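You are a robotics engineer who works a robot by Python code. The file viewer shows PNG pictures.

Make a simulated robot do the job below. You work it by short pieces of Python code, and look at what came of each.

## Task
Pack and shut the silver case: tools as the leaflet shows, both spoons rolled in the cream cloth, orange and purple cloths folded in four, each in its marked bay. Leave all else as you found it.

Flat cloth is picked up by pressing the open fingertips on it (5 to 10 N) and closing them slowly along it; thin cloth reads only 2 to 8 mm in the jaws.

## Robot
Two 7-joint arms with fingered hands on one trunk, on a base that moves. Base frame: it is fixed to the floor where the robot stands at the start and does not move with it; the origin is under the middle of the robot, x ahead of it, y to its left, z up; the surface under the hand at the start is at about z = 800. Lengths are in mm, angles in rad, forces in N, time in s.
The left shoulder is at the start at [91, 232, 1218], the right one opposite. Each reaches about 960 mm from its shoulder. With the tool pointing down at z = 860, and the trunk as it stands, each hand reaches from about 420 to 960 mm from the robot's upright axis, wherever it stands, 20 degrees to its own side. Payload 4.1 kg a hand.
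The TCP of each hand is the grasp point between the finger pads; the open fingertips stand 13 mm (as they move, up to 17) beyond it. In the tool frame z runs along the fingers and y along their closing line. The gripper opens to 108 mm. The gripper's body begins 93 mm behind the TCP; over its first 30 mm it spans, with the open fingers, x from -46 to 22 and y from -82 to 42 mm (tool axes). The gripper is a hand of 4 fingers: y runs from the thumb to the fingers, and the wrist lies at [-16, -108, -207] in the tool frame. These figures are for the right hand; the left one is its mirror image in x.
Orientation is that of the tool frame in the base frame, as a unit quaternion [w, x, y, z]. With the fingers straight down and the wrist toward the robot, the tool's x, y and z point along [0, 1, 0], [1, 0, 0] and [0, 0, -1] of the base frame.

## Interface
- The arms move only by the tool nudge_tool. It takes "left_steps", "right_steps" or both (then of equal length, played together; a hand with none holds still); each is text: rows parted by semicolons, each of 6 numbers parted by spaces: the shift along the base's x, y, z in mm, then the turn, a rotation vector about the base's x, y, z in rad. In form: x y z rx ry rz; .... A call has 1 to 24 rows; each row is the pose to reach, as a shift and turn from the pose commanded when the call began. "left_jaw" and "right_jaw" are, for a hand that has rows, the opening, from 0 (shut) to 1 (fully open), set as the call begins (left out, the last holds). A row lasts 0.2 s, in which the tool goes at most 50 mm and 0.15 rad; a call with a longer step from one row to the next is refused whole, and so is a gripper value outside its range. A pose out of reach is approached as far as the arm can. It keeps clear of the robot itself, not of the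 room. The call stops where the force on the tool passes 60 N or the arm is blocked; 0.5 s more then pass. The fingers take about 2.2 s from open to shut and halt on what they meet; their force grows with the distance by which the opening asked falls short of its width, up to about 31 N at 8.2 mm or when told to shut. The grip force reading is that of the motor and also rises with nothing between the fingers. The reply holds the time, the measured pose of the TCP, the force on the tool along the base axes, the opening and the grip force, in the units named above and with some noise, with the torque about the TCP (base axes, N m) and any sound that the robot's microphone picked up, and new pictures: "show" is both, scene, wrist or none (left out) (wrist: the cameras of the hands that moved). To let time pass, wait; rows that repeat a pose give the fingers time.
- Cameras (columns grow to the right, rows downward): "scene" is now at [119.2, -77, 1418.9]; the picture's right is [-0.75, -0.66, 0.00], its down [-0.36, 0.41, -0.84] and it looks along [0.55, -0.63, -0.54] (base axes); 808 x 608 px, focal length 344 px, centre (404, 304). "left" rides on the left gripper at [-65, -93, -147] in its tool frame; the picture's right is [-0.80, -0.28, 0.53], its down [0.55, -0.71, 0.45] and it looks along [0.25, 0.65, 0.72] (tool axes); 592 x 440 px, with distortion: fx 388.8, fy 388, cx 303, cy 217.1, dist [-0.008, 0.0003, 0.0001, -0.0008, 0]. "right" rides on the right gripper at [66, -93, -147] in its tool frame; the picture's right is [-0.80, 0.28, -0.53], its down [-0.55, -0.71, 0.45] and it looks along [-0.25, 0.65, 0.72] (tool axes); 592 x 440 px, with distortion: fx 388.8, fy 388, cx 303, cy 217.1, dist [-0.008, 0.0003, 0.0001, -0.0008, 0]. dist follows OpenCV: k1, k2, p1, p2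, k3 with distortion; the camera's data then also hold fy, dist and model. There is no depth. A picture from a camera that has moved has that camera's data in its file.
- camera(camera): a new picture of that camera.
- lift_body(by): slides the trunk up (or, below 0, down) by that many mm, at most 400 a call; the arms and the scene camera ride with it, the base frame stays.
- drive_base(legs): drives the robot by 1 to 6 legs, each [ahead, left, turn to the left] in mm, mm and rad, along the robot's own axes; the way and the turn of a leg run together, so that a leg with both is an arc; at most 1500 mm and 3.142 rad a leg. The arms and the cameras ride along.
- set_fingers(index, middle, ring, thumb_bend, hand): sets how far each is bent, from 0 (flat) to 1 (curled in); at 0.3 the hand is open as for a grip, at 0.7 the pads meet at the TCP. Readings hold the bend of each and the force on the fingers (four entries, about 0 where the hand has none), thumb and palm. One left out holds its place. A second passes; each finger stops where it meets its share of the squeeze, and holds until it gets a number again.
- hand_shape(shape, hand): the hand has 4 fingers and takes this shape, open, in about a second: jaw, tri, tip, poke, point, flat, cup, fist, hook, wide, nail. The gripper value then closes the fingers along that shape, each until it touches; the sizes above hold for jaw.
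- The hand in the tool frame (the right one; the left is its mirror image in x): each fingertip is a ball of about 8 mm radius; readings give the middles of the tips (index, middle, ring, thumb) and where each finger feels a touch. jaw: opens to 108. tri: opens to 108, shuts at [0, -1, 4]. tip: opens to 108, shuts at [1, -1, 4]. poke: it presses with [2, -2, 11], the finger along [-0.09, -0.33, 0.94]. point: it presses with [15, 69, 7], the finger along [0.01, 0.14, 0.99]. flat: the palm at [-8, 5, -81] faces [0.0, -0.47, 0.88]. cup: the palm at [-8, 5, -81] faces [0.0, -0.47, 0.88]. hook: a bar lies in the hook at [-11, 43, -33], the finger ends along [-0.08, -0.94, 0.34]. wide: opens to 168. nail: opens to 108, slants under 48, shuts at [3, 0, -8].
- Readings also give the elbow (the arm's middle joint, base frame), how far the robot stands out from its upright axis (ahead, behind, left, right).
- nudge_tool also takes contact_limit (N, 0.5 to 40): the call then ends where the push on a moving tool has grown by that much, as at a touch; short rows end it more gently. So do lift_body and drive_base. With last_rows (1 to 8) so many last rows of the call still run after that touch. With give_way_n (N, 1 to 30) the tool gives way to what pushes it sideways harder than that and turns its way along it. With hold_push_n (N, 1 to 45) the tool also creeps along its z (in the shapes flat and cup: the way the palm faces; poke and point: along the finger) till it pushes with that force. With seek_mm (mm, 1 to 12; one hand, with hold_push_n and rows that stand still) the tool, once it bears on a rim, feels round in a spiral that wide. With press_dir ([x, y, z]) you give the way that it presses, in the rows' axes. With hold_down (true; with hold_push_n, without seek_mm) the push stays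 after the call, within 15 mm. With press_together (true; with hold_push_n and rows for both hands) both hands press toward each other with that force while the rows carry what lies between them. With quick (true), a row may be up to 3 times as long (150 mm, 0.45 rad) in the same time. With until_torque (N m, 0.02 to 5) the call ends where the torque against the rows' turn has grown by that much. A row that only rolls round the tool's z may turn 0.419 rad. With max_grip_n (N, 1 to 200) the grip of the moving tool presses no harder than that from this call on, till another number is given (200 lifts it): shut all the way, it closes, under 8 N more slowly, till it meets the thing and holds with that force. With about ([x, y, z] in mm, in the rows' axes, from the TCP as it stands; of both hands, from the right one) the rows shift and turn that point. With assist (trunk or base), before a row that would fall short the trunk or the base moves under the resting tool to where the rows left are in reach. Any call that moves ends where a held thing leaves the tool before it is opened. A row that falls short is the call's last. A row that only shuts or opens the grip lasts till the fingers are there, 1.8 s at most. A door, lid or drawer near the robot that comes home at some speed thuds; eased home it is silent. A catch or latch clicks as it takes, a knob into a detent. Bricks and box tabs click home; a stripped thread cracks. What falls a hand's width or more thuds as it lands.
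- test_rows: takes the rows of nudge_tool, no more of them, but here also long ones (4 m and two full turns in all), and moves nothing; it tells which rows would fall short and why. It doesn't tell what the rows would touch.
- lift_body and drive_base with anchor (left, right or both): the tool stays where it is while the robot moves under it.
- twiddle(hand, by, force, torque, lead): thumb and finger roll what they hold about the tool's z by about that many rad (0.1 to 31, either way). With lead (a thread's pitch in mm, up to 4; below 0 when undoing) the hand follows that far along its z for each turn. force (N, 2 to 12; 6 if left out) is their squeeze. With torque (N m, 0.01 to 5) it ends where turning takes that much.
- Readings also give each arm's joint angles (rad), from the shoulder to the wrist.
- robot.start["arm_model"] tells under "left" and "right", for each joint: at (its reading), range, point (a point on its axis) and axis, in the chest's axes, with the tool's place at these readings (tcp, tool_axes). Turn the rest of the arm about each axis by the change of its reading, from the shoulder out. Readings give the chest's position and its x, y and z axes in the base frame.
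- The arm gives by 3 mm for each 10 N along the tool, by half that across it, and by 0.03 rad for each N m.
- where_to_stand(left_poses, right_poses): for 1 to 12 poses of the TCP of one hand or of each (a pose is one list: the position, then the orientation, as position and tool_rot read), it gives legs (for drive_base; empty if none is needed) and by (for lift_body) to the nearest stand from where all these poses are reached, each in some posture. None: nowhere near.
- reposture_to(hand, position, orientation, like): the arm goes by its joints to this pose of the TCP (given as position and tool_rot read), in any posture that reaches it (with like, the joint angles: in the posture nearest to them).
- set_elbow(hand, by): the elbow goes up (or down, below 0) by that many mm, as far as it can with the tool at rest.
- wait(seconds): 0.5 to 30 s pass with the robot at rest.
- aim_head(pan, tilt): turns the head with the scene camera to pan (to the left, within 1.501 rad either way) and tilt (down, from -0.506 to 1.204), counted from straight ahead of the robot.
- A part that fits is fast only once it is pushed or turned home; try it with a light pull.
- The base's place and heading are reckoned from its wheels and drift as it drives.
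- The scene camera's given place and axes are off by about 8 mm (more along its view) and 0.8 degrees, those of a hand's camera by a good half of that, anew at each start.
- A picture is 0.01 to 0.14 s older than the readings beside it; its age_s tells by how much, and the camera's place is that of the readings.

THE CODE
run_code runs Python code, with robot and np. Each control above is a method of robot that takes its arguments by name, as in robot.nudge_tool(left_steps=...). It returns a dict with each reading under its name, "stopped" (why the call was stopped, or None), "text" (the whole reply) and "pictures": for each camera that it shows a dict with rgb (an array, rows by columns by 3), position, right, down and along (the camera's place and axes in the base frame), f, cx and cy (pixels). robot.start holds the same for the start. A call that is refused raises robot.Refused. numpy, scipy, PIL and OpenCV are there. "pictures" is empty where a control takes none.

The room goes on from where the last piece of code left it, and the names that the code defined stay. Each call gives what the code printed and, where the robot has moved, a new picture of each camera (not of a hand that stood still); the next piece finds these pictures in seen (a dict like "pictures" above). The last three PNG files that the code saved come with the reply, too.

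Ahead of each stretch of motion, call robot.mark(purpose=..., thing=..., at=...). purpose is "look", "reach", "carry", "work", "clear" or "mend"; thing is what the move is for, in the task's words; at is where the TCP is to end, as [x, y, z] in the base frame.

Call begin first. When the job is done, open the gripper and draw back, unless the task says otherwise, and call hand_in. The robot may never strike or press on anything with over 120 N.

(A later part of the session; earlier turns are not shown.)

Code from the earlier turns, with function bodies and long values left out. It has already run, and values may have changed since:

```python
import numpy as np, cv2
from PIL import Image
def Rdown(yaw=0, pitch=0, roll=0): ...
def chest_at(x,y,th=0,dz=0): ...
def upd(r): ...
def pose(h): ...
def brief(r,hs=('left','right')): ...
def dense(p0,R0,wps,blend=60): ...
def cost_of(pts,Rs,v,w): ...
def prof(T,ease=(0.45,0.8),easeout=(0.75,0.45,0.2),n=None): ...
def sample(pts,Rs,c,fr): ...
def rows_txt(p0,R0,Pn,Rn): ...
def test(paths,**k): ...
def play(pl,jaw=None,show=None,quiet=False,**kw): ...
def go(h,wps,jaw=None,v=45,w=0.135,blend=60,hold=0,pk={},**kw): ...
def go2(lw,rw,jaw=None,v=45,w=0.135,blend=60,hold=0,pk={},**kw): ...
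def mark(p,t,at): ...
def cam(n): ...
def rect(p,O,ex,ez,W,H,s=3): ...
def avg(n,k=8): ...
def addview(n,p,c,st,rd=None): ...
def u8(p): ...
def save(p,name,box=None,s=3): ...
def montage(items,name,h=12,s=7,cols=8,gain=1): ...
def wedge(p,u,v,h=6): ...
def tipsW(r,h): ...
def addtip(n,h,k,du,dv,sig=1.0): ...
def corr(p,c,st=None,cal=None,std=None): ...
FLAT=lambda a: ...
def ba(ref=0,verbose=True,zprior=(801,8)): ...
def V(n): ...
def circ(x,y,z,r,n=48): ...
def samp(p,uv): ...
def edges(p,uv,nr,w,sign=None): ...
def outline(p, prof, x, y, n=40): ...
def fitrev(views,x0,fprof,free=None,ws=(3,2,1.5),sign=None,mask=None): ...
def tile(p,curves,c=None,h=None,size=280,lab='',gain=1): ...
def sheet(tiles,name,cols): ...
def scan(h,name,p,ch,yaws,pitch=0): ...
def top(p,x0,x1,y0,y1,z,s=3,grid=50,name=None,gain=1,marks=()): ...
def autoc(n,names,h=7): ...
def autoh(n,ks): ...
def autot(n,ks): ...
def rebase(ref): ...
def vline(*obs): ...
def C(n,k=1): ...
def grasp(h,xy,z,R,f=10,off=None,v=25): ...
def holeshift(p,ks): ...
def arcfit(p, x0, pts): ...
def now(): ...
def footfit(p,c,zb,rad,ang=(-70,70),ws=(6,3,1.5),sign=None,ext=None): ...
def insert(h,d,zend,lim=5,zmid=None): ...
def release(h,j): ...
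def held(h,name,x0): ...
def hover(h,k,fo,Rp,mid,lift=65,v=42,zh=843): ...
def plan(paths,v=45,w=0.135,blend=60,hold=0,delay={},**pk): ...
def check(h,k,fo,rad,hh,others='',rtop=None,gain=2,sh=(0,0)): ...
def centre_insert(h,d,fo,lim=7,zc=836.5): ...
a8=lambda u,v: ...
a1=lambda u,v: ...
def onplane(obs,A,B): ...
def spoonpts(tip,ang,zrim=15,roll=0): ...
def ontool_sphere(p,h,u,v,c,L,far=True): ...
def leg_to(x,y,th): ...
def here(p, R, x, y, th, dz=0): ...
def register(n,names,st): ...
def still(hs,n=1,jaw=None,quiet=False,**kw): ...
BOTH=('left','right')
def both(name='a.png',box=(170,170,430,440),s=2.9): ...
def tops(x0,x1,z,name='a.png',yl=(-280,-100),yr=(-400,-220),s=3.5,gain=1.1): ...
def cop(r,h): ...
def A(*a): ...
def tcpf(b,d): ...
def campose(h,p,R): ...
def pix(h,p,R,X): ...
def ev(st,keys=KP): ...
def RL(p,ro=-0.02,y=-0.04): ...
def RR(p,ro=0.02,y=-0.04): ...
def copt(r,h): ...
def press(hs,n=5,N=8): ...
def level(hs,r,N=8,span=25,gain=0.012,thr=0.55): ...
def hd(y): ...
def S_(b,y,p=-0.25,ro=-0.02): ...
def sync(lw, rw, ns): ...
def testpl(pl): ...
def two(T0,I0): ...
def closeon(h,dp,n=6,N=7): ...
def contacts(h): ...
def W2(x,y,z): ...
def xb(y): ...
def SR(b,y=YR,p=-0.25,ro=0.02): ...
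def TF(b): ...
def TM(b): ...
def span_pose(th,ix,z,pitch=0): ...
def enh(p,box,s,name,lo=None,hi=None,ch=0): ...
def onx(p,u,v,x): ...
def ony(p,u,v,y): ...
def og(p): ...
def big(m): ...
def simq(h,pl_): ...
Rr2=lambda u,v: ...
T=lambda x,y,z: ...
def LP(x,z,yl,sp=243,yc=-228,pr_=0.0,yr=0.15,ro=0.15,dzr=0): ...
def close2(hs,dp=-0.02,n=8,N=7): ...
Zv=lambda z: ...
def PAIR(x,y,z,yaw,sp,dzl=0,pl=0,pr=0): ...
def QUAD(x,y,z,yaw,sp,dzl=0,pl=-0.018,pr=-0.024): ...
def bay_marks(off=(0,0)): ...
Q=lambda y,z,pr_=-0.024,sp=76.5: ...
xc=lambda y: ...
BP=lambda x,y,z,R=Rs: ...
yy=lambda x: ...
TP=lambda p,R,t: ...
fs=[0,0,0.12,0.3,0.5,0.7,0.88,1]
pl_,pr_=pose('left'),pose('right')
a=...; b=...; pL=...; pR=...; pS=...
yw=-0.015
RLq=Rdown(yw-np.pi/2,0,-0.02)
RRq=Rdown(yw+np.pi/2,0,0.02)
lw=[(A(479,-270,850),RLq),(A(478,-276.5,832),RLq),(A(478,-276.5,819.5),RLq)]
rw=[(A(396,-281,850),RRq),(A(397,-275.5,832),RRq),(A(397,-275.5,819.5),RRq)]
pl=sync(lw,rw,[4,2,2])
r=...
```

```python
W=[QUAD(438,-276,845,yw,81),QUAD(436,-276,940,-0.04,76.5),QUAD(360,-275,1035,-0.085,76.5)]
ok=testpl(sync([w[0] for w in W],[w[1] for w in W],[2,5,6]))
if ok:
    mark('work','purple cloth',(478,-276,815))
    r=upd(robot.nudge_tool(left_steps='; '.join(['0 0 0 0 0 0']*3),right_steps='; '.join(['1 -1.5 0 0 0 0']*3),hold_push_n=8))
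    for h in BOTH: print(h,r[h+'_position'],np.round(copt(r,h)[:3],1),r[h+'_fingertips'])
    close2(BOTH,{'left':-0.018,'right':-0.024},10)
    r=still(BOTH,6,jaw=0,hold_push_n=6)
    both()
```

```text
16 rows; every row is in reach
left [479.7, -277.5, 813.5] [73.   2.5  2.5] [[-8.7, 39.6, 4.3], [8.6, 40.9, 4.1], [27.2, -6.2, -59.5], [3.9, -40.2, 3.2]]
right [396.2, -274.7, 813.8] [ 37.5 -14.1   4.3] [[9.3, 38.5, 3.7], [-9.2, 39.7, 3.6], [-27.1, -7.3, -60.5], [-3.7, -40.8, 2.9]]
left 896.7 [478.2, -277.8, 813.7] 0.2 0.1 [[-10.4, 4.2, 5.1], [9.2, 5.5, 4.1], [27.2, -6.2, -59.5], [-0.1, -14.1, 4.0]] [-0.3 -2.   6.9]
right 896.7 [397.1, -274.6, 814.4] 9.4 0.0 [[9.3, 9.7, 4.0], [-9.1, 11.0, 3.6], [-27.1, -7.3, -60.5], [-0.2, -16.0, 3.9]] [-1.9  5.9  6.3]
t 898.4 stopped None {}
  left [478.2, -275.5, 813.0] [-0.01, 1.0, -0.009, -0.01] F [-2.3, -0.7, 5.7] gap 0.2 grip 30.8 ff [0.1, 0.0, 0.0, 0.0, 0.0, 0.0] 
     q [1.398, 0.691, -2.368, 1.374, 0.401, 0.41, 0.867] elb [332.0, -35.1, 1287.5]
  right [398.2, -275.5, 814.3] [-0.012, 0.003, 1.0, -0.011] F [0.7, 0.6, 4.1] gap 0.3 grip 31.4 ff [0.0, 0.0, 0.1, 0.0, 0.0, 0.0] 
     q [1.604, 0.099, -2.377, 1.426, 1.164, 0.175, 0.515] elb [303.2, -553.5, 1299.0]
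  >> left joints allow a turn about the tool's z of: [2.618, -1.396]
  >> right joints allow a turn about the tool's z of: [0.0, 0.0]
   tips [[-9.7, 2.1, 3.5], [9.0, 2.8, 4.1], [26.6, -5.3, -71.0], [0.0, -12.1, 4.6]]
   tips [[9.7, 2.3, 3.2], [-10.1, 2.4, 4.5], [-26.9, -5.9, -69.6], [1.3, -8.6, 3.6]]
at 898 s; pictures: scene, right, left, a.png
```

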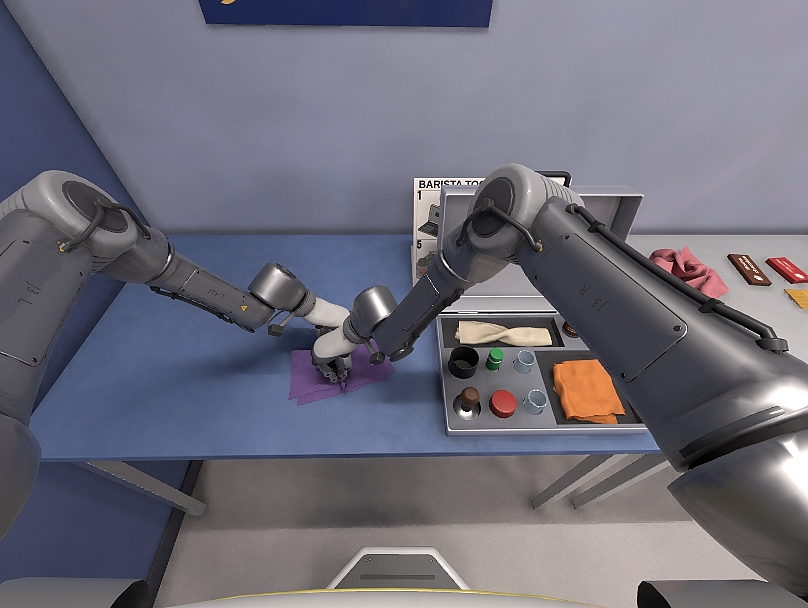

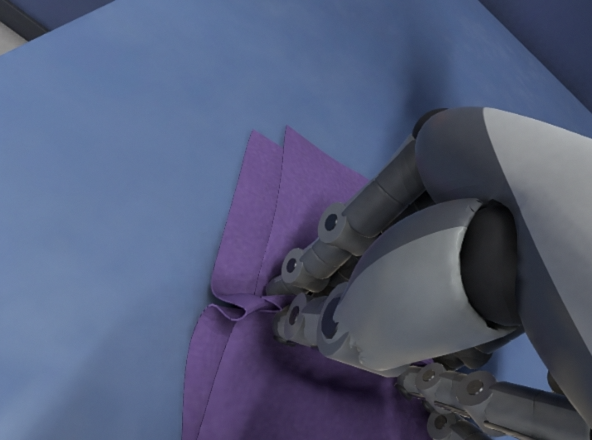

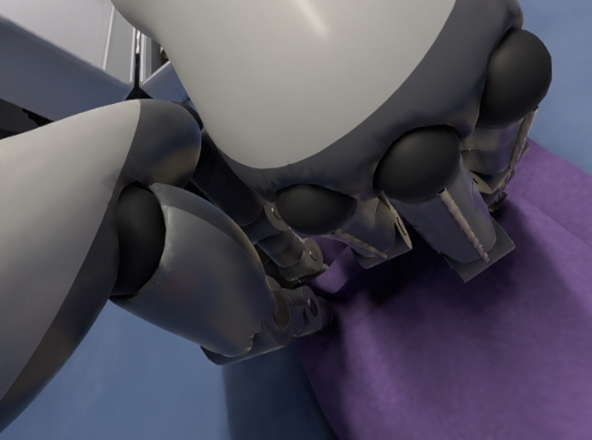

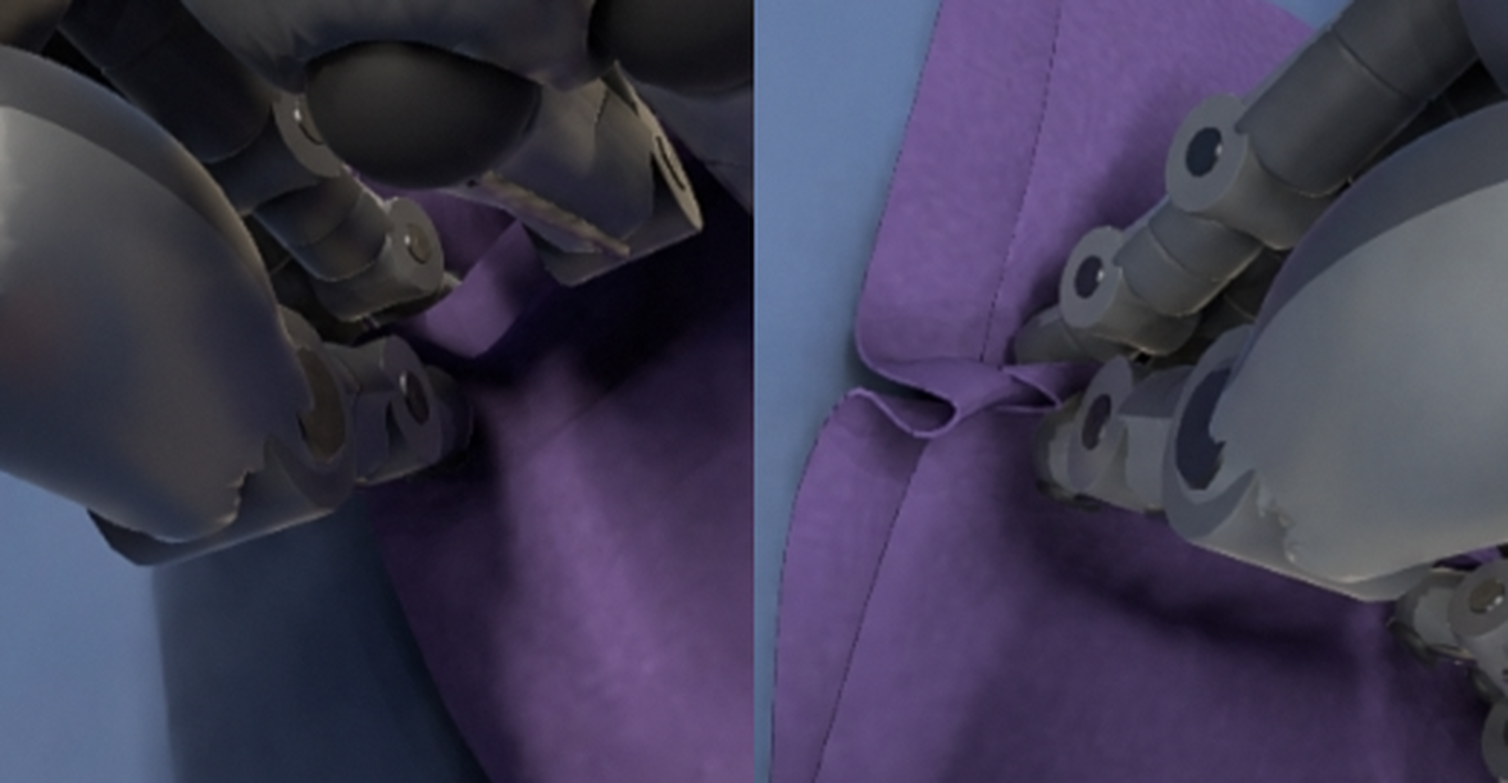

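```python
mark('carry','purple cloth',(398,-278,1035))
r=upd(robot.nudge_tool(left_steps='0 0 5 0 0 0; -0.3 0 14 0 0 0; -0.6 0 26 0 0 0; -1 0 36 0 0 0',right_steps='0 0 5 0 0 0; 0.3 0 14 0 0 0; 0.6 0 26 0 0 0; 1 0 35 0 0 0'))
brief(r);print(r['left_fingertips'],r['right_fingertips']);both()
pS=cam('scene');save(pS,'s1.png',(250,290,430,430),6)
```

```text
t 899.9 stopped None {}
  left [477.7, -277.2, 845.9] [-0.01, 1.0, -0.009, -0.01] F [0.3, -0.5, -0.1] gap 0.2 grip 31.4 ff [0.1, 0.0, 0.1, 0.0, 0.0, 0.1] 
     q [1.47, 0.735, -2.384, 1.459, 0.382, 0.396, 0.902] elb [333.9, -29.1, 1320.2]
  right [398.6, -275.4, 846.9] [-0.014, 0.005, 1.0, -0.012] F [-0.3, 0.5, 0.8] gap 0.3 grip 31.2 ff [0.0, 0.1, 0.0, 0.0, 0.0, 0.0] 
     q [1.669, 0.145, -2.346, 1.51, 1.159, 0.152, 0.534] elb [305.0, -566.0, 1327.6]
  >> left joints allow a turn about the tool's z of: [2.618, -1.396]
  >> right joints allow a turn about the tool's z of: [0.0, -1.047]
[[-9.7, 2.1, 3.5], [9.0, 2.8, 4.1], [26.6, -5.3, -71.0], [0.0, -12.1, 4.6]] [[9.7, 2.3, 3.2], [-10.1, 2.4, 4.5], [-26.9, -3.3, -71.5], [1.3, -8.6, 3.6]]
at 900 s; pictures: scene, right, left, a.png, s1.png
```

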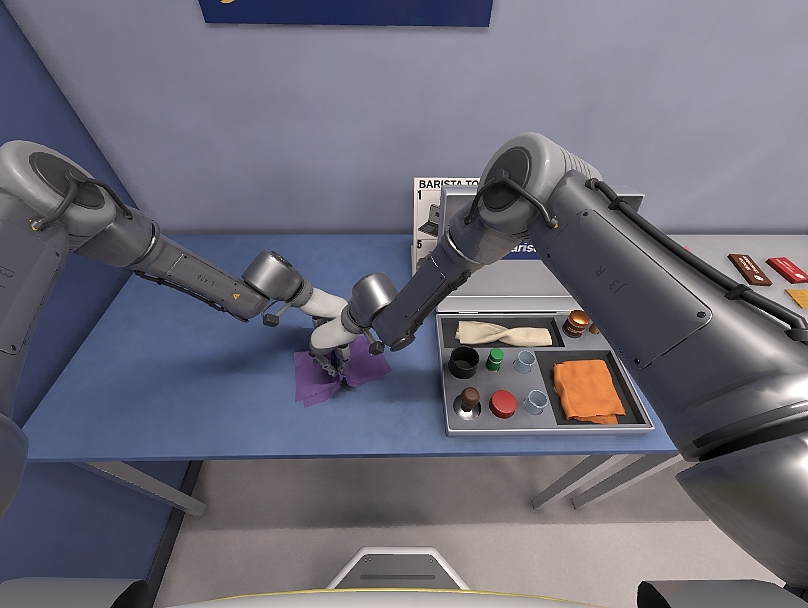

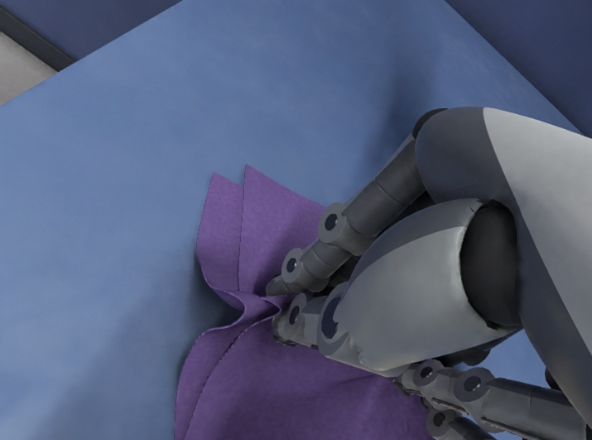

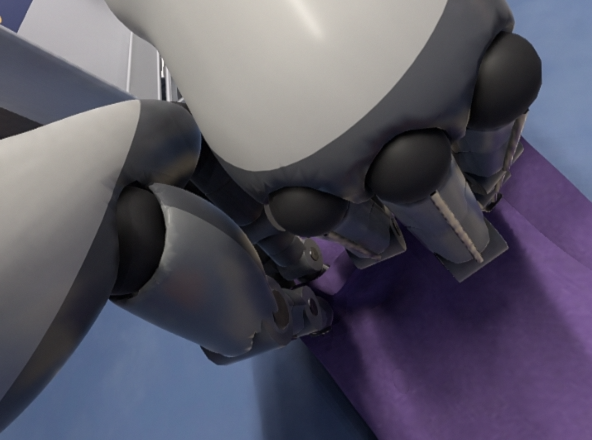

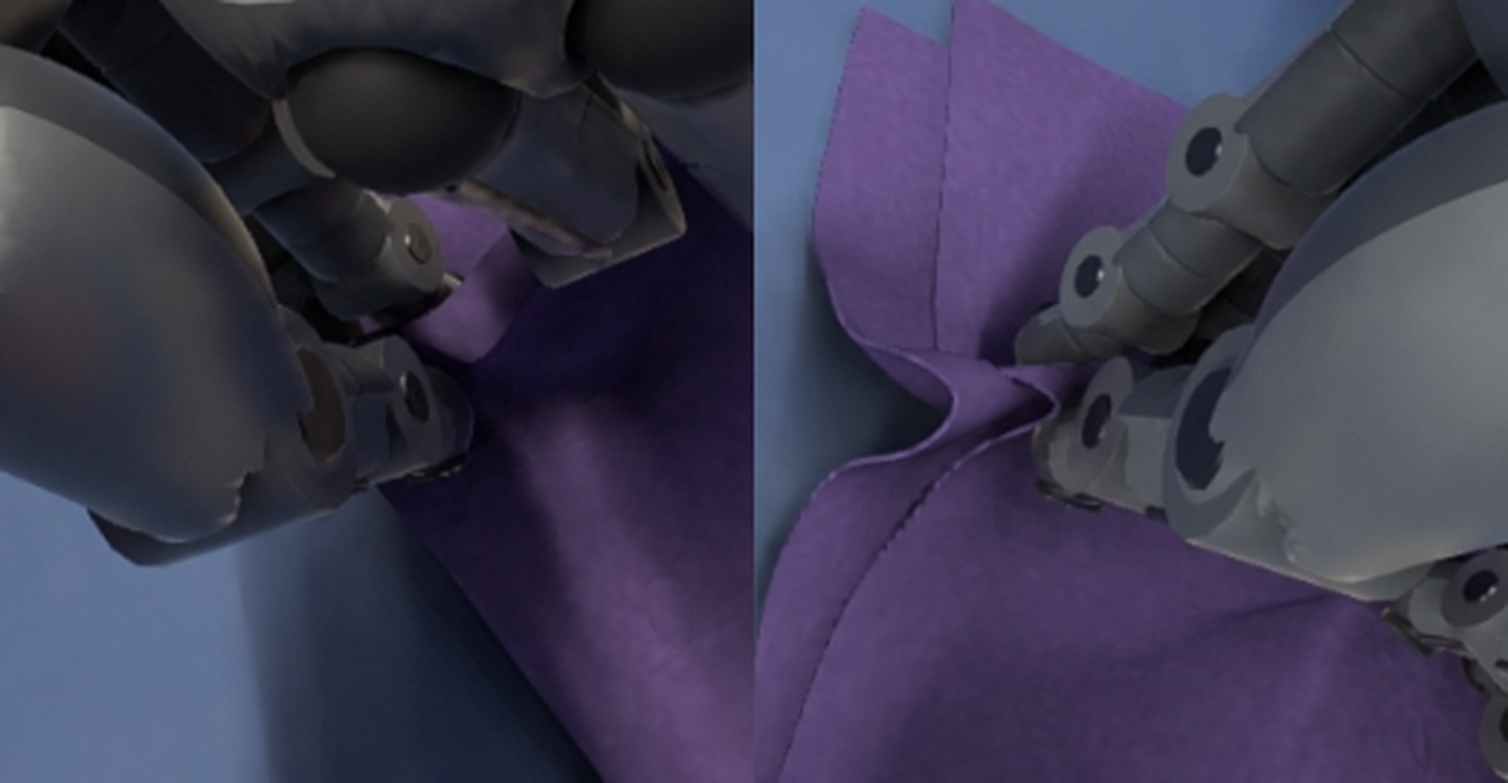

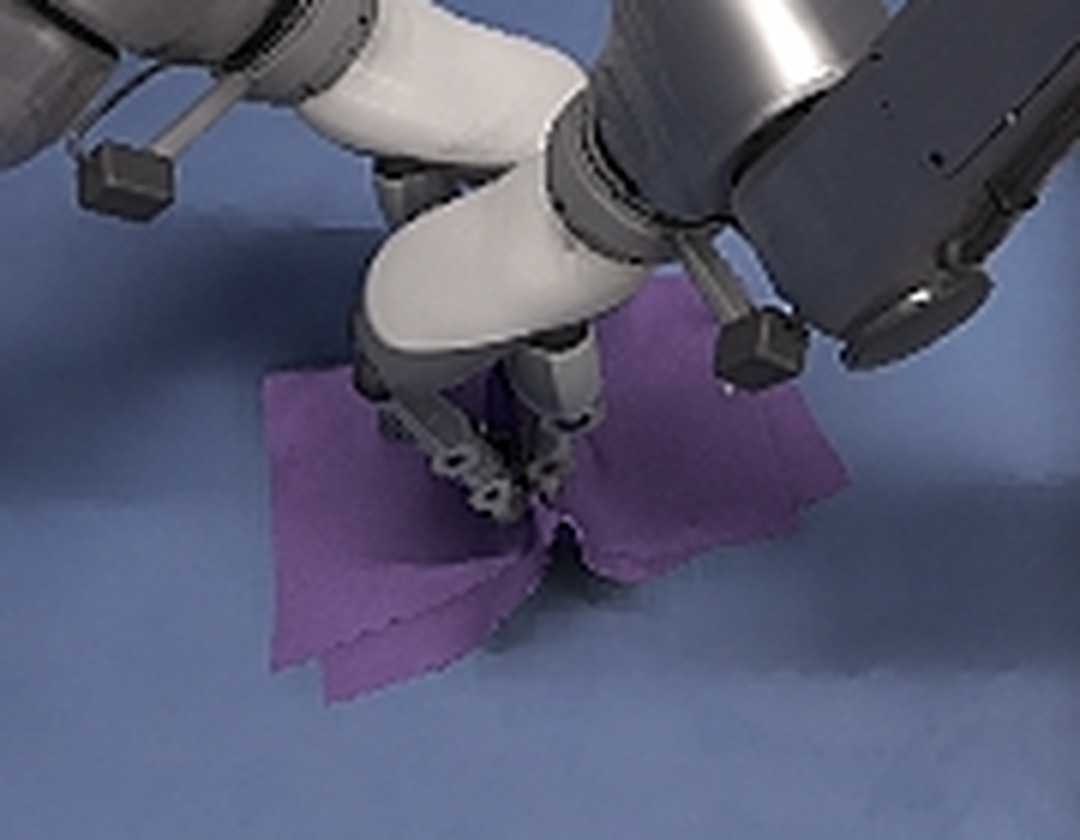

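```python
pL=cam('left');pR=cam('right')
a=top(pS,300,560,-430,-130,803,s=2.5,gain=1.3,marks=[(477.7,-270,2),(398.6,-268,2)]);b=top(pR,300,560,-430,-130,803,s=2.5,gain=1.3,marks=[(477.7,-277,2),(398.6,-275,2)])
Image.fromarray(np.hstack([a,b])).save('t.png')
```

```text
at 900 s; pictures: t.png
```

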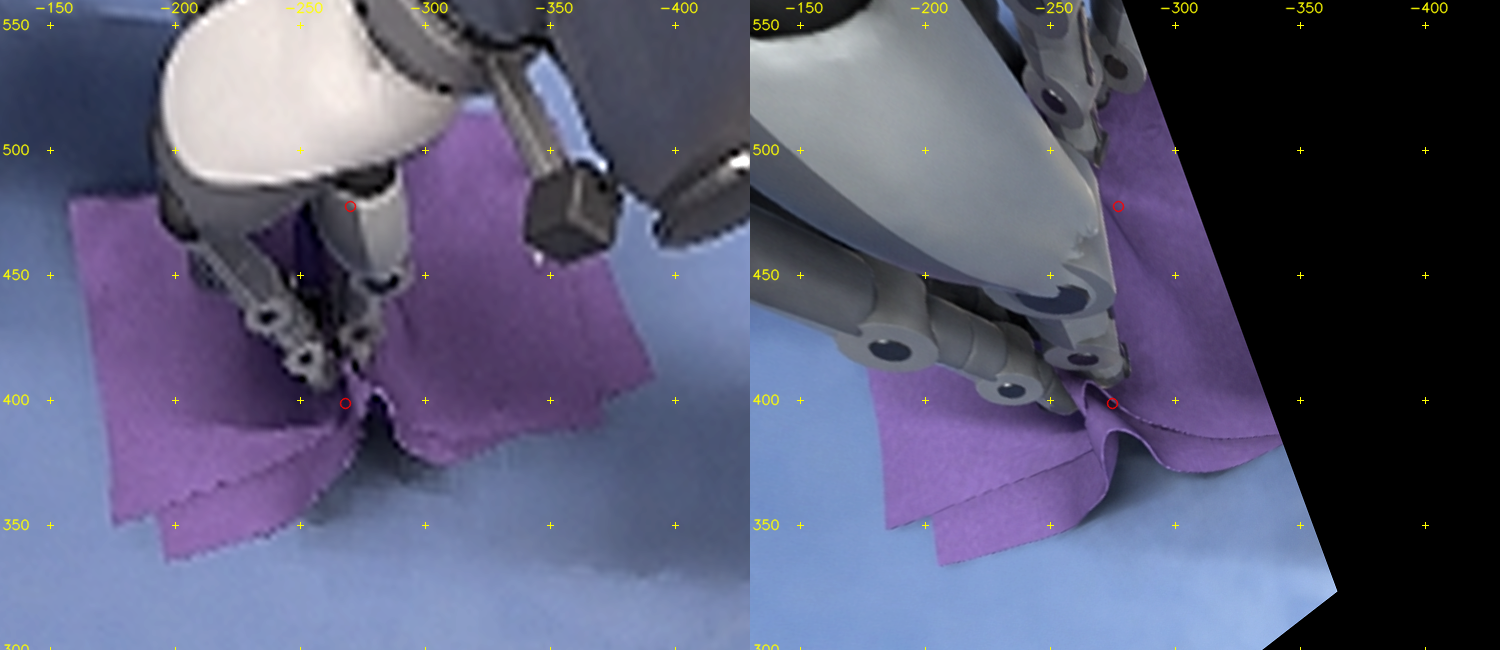

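```python
mark('mend','purple cloth',(478,-276,814))
pl=sync([(A(478,-276,830),pose('left')[1]),(A(478,-276,817),pose('left')[1])],[(A(398,-275.5,830),pose('right')[1]),(A(398,-275.5,817.5),pose('right')[1])],[2,2])
r=play(pl,quiet=True)
press(BOTH,3,6)
r=still(BOTH,9,jaw=0.66,hold_push_n=6)
for h in BOTH: print(np.round(copt(r,h)[:3],1),np.round(contacts(h),1))
pL=cam('left');pR=cam('right');pS=cam('scene')
a=top(pS,300,560,-440,-100,803,s=2.3,gain=1.3);b=top(pR,300,560,-440,-100,803,s=2.3,gain=1.3)
Image.fromarray(np.hstack([a,b])).save('t.png')
```

```text
left [477.9, -275.5, 814.3] [-7.5 -3.1  5.8] [[-9.7, 2.1, 3.5], [9.0, 2.8, 4.1], [26.6, -5.3, -71.0], [0.0, -12.1, 4.6]]
right [396.4, -275.9, 815.3] [-14.6   2.7   2.9] [[9.7, 2.3, 3.2], [-10.1, 2.4, 4.5], [-26.9, -3.3, -71.5], [1.3, -8.6, 3.6]]
t 906.0 stopped None {}
  left [478.6, -276.9, 812.8] [-0.006, 1.0, -0.008, -0.01] F [0.4, -2.1, 5.9] gap 54.2 grip 0.6 ff [0.0, 0.1, 0.0, 0.0, 0.0, 0.1] 
     q [1.388, 0.698, -2.356, 1.372, 0.391, 0.414, 0.867] elb [332.3, -30.7, 1286.1]
  right [397.1, -275.0, 813.9] [-0.012, 0.004, 1.0, -0.007] F [-0.1, -1.6, 5.9] gap 73.5 grip 0.0 ff [0.0, 0.1, 0.0, 0.0, 0.0, 0.0] 
     q [1.592, 0.113, -2.36, 1.429, 1.143, 0.162, 0.517] elb [300.9, -561.4, 1295.7]
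  >> left joints allow a turn about the tool's z of: [2.618, -1.396]
  >> right joints allow a turn about the tool's z of: [0.0, 0.0]
   tips [[-8.7, 34.8, 4.2], [9.4, 36.8, 3.6], [26.9, -8.2, -61.6], [3.9, -31.0, 3.1]]
   tips [[9.6, 43.9, 4.0], [-9.4, 43.2, 3.7], [-27.1, -8.3, -60.0], [-5.2, -42.8, 2.6]]
[36.4 -1.9  5.9] [[ 469.3 -311.5  808.4]
 [ 487.3 -313.8  808.6]
 [ 482.9 -245.9  810. ]]
[ 42.3 -15.2   5.9] [[ 387.8 -231.1  809.5]
 [ 406.7 -231.9  809.4]
 [ 401.9 -317.9  811.8]]
at 906 s; pictures: scene, right, left, t.png
```

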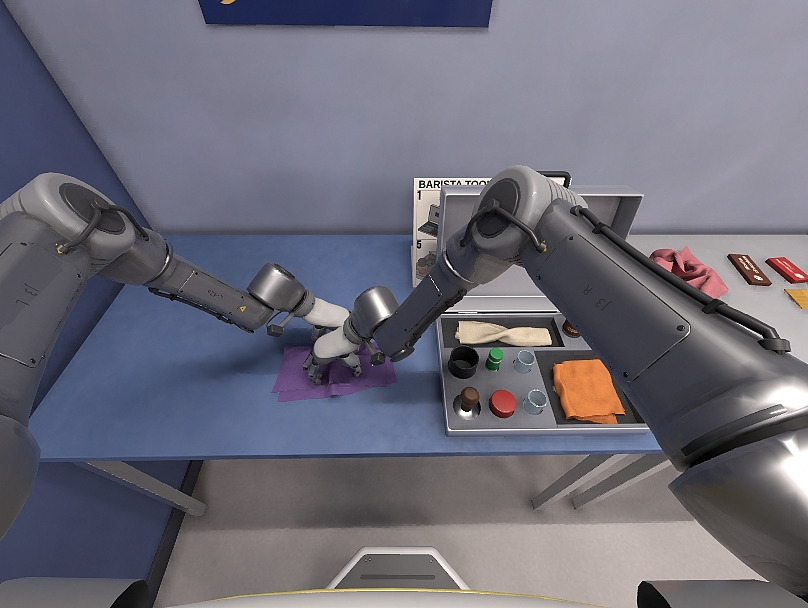

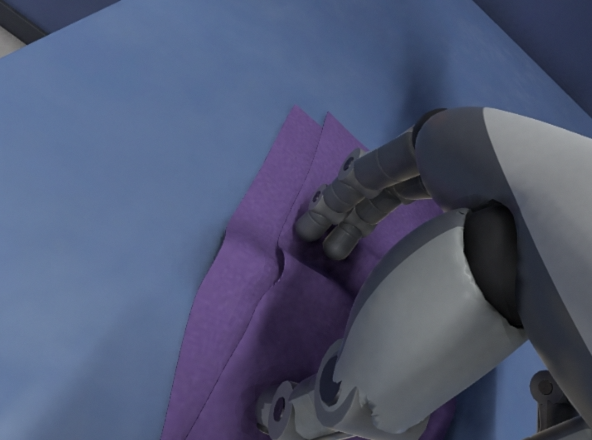

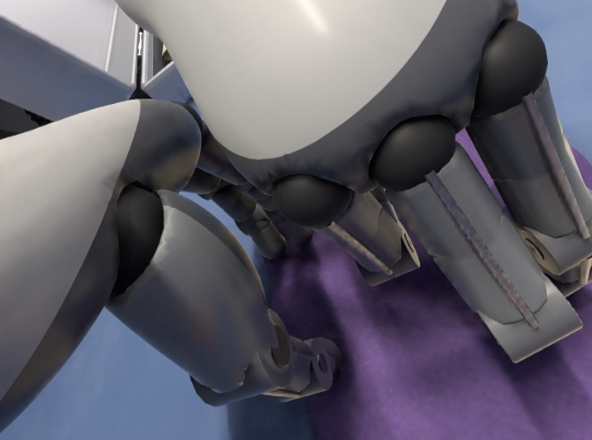

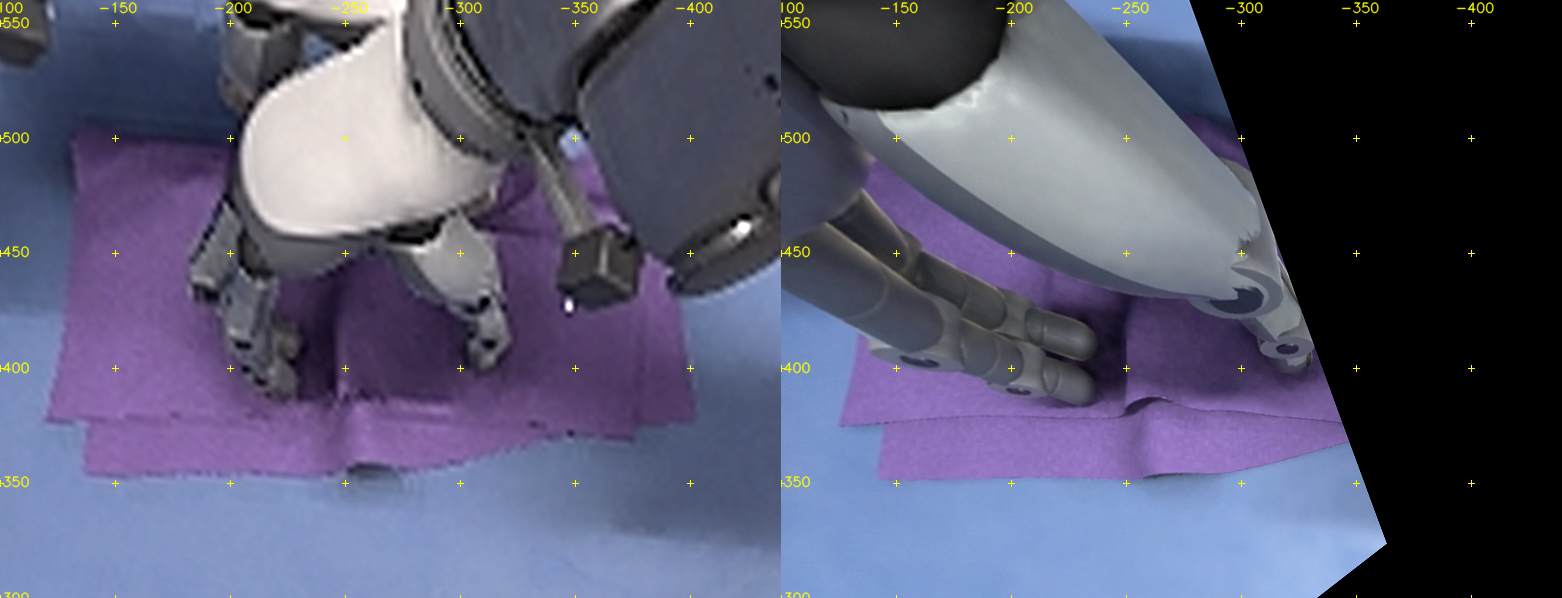

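```python
def pitch_rows(h,d,fs):
    R0=pose(h)[1];dd=R0[:2,1]/np.linalg.norm(R0[:2,1]);ax=A(dd[1],-dd[0],0)*d
    return '; '.join('0 0 0 %.4f %.4f 0'%(ax[0]*f,ax[1]*f) for f in fs)
r=upd(robot.nudge_tool(left_steps=pitch_rows('left',0.03,[0.7,1,1]),right_steps=pitch_rows('right',0.034,[0.7,1,1]),hold_push_n=8))
for h in BOTH: print(h,r[h+'_position'],r[h+'_finger_gap'],np.round(copt(r,h)[:3],1),np.round(contacts(h),1).tolist())
```

```text
left [477.5, -275.5, 812.4] 53.8 [-8.5  4.2  9.1] [[467.4, -309.6, 808.9], [486.2, -312.5, 808.9], [480.9, -244.6, 810.7]]
right [395.6, -275.2, 812.9] 58.8 [ 1.1 -0.5  5.9] [[386.9, -237.4, 809.7], [404.5, -238.2, 810.4], [398.0, -308.3, 809.8]]
at 907 s; pictures: scene, right
```

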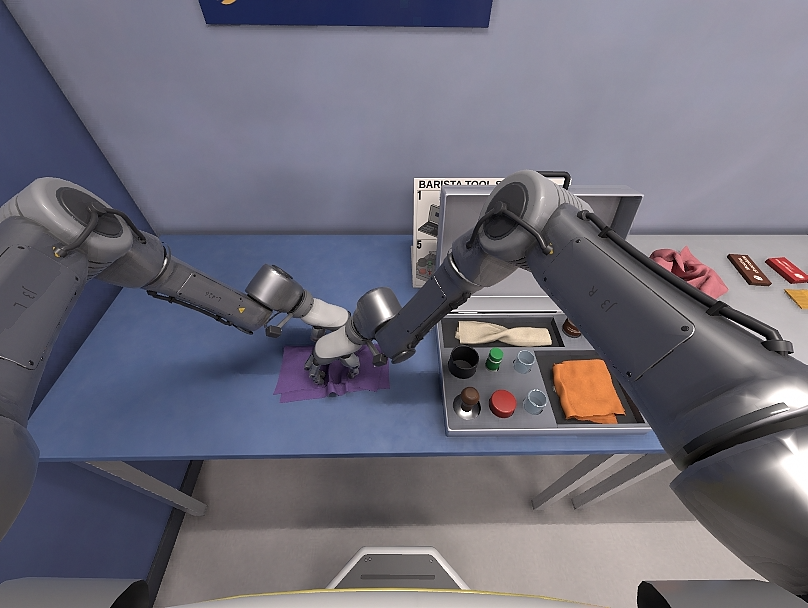

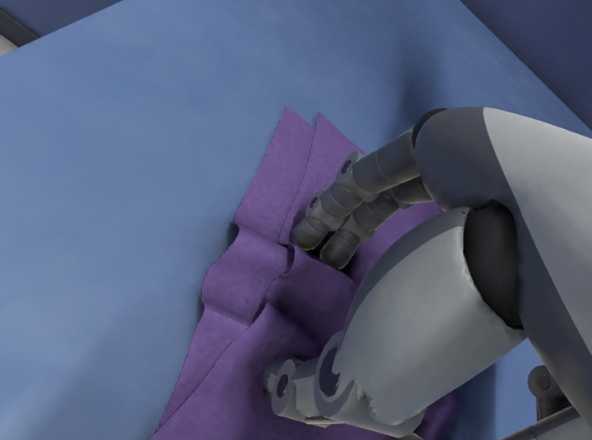

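```python
mark('work','purple cloth',(478,-276,814))
close2(BOTH,{'left':-0.006,'right':-0.002},9,8)
r=still(BOTH,5,jaw=0,hold_push_n=6)
both()
pS=cam('scene');pR=cam('right')
a=top(pS,300,560,-440,-100,803,s=2.3,gain=1.3);b=top(pR,300,560,-440,-100,803,s=2.3,gain=1.3)
Image.fromarray(np.hstack([a,b])).save('t.png')
```

```text
left 909.5 [476.1, -275.8, 813.2] 10.2 31.1 [[-10.3, 14.9, 5.1], [8.7, 11.6, 2.1], [26.7, -4.7, -70.6], [-3.1, 2.5, -3.2]] [10.3 -3.6 10. ]
right 909.5 [395.5, -275.2, 813.1] 8.7 31.4 [[5.9, 13.2, 3.5], [-14.3, 4.4, 0.0], [-27.1, -4.9, -71.3], [2.8, -1.6, -2.3]] [16.6 10.   8.8]
t 911.1 stopped None {}
  left [475.5, -276.2, 814.0] [0.005, 1.0, -0.009, -0.012] F [-3.8, 0.0, 5.1] gap 10.3 grip 31.1 ff [0.0, 0.0, 0.0, 0.0, 0.1, 0.0] 
     q [1.375, 0.71, -2.342, 1.372, 0.391, 0.428, 0.859] elb [327.1, -27.5, 1284.4]
  right [396.5, -276.7, 813.2] [-0.01, 0.003, 1.0, 0.004] F [1.5, 0.2, 4.7] gap 8.0 grip 30.7 ff [0.1, 0.1, 0.0, 0.1, 0.0, 0.1] 
     q [1.569, 0.133, -2.335, 1.431, 1.131, 0.159, 0.492] elb [303.4, -569.8, 1289.1]
  >> left joints allow a turn about the tool's z of: [2.618, -1.396]
  >> right joints allow a turn about the tool's z of: [0.0, -1.047]
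   tips [[-6.7, 15.7, 4.9], [11.0, 10.0, 1.9], [26.7, -4.7, -70.6], [-3.1, 2.5, -3.2]]
   tips [[5.9, 13.2, 3.5], [-14.3, 4.4, 0.0], [-27.1, -4.9, -71.3], [3.0, -0.2, -1.5]]
at 911 s; pictures: scene, right, left, a.png, t.png
```

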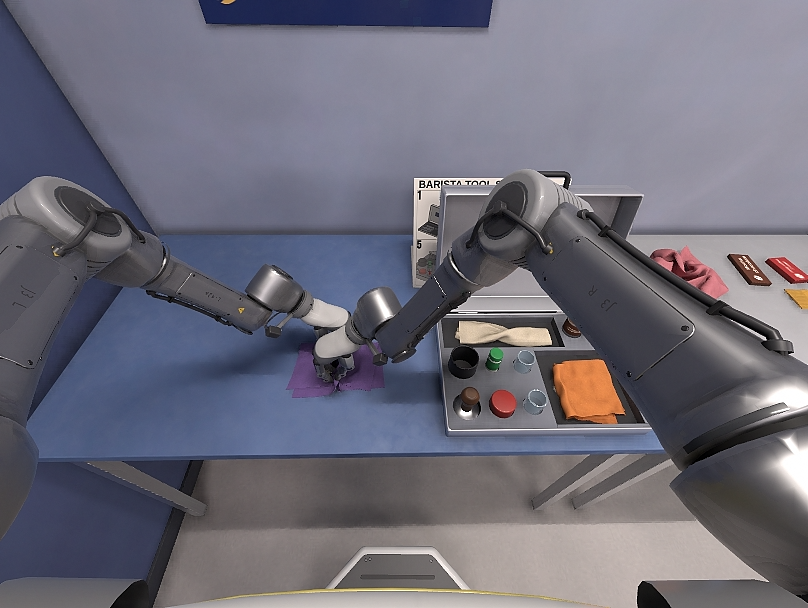

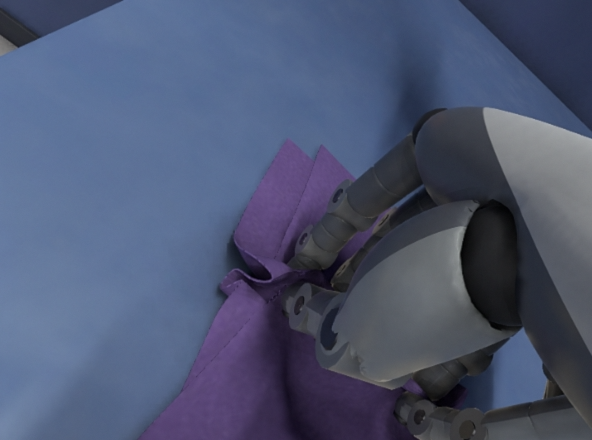

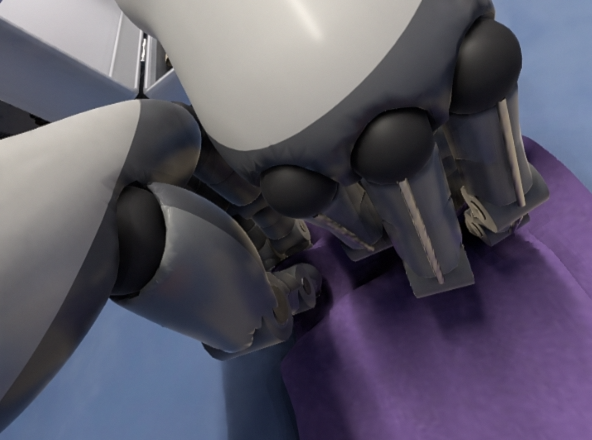

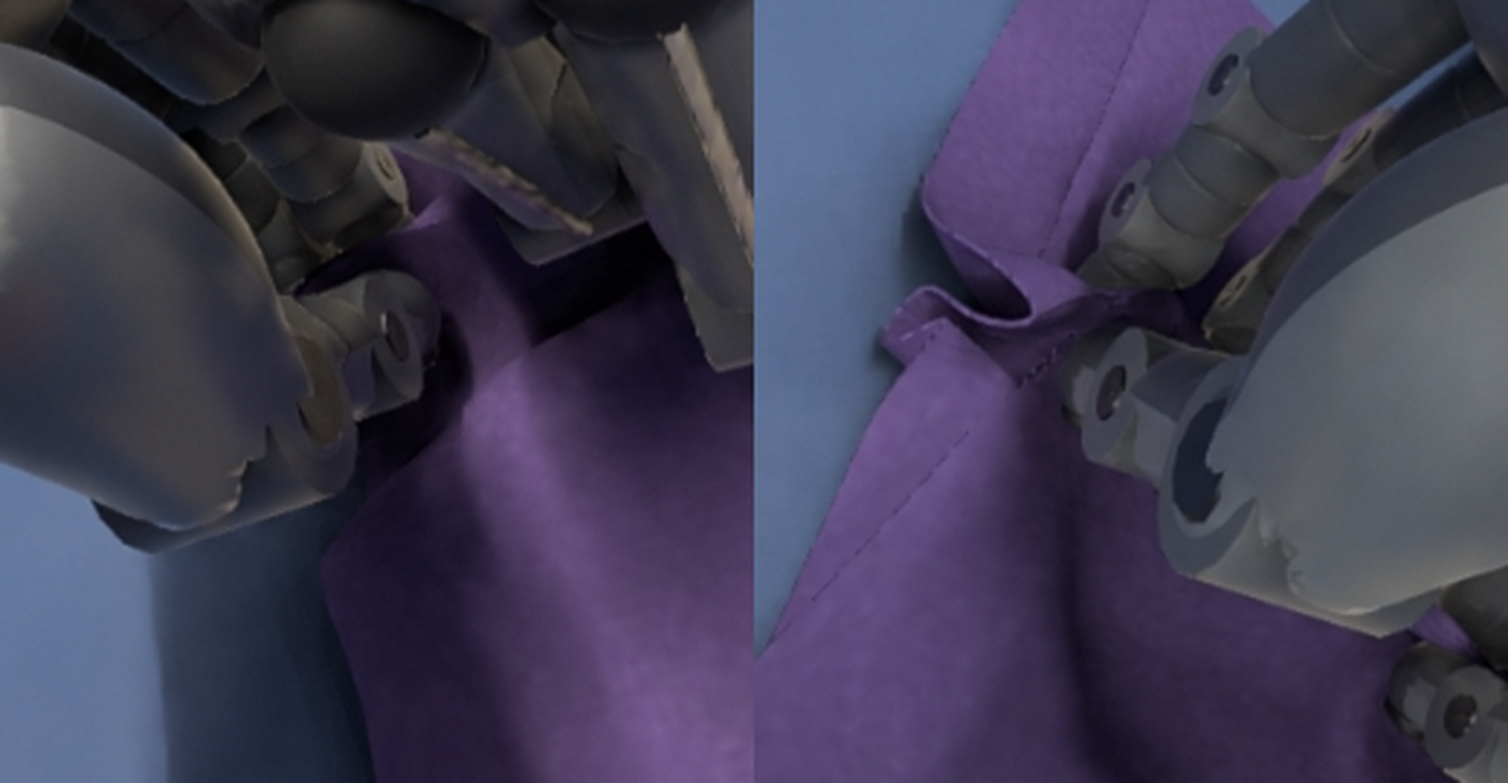

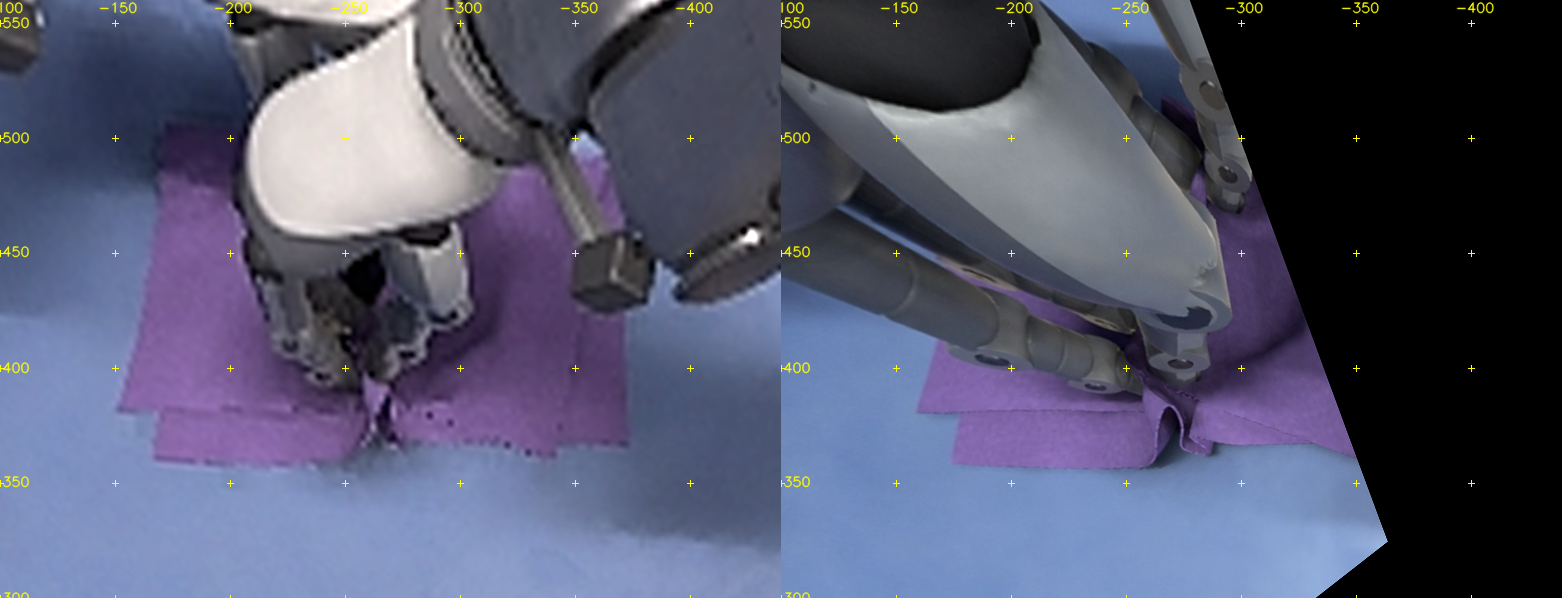

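```python
mark('carry','purple cloth',(398,-278,1035))
r=upd(robot.nudge_tool(left_steps='0 0 5 0 0 0; -0.3 0 14 0 0 0; -0.6 0 26 0 0 0; -1 0 36 0 0 0',right_steps='0 0 5 0 0 0; 0.3 0 14 0 0 0; 0.6 0 26 0 0 0; 1 0 35 0 0 0'))
brief(r);print(r['left_fingertips'],r['right_fingertips']);both()
pS=cam('scene');pR=cam('right')
a=top(pS,300,560,-440,-100,803,s=2.3,gain=1.3);b=top(pR,300,560,-440,-100,803,s=2.3,gain=1.3)
Image.fromarray(np.hstack([a,b])).save('t.png')
```

```text
t 912.4 stopped None {}
  left [475.9, -275.6, 846.3] [0.003, 1.0, -0.008, -0.01] F [-4.4, -0.1, 0.5] gap 8.8 grip 30.3 ff [0.0, 0.0, 0.0, 0.0, 0.0, 0.0] 
     q [1.45, 0.754, -2.358, 1.457, 0.372, 0.408, 0.894] elb [327.5, -18.7, 1315.3]
  right [399.4, -274.8, 846.7] [-0.01, 0.004, 1.0, 0.002] F [3.5, 0.5, -0.1] gap 5.9 grip 30.7 ff [0.1, 0.1, 0.0, 0.0, 0.0, 0.0] 
     q [1.635, 0.178, -2.307, 1.513, 1.127, 0.136, 0.513] elb [306.3, -578.0, 1319.9]
  >> left joints allow a turn about the tool's z of: [2.618, -1.571]
  >> right joints allow a turn about the tool's z of: [0.0, -1.222]
[[-3.5, 16.4, 5.0], [10.4, 9.9, 2.1], [26.7, -4.7, -70.6], [-3.2, 3.2, -1.9]] [[13.2, 11.6, 4.3], [-13.8, 3.6, 0.8], [-27.1, -4.9, -71.3], [2.6, -0.1, -2.7]]
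at 913 s; pictures: scene, right, left, a.png, t.png
```

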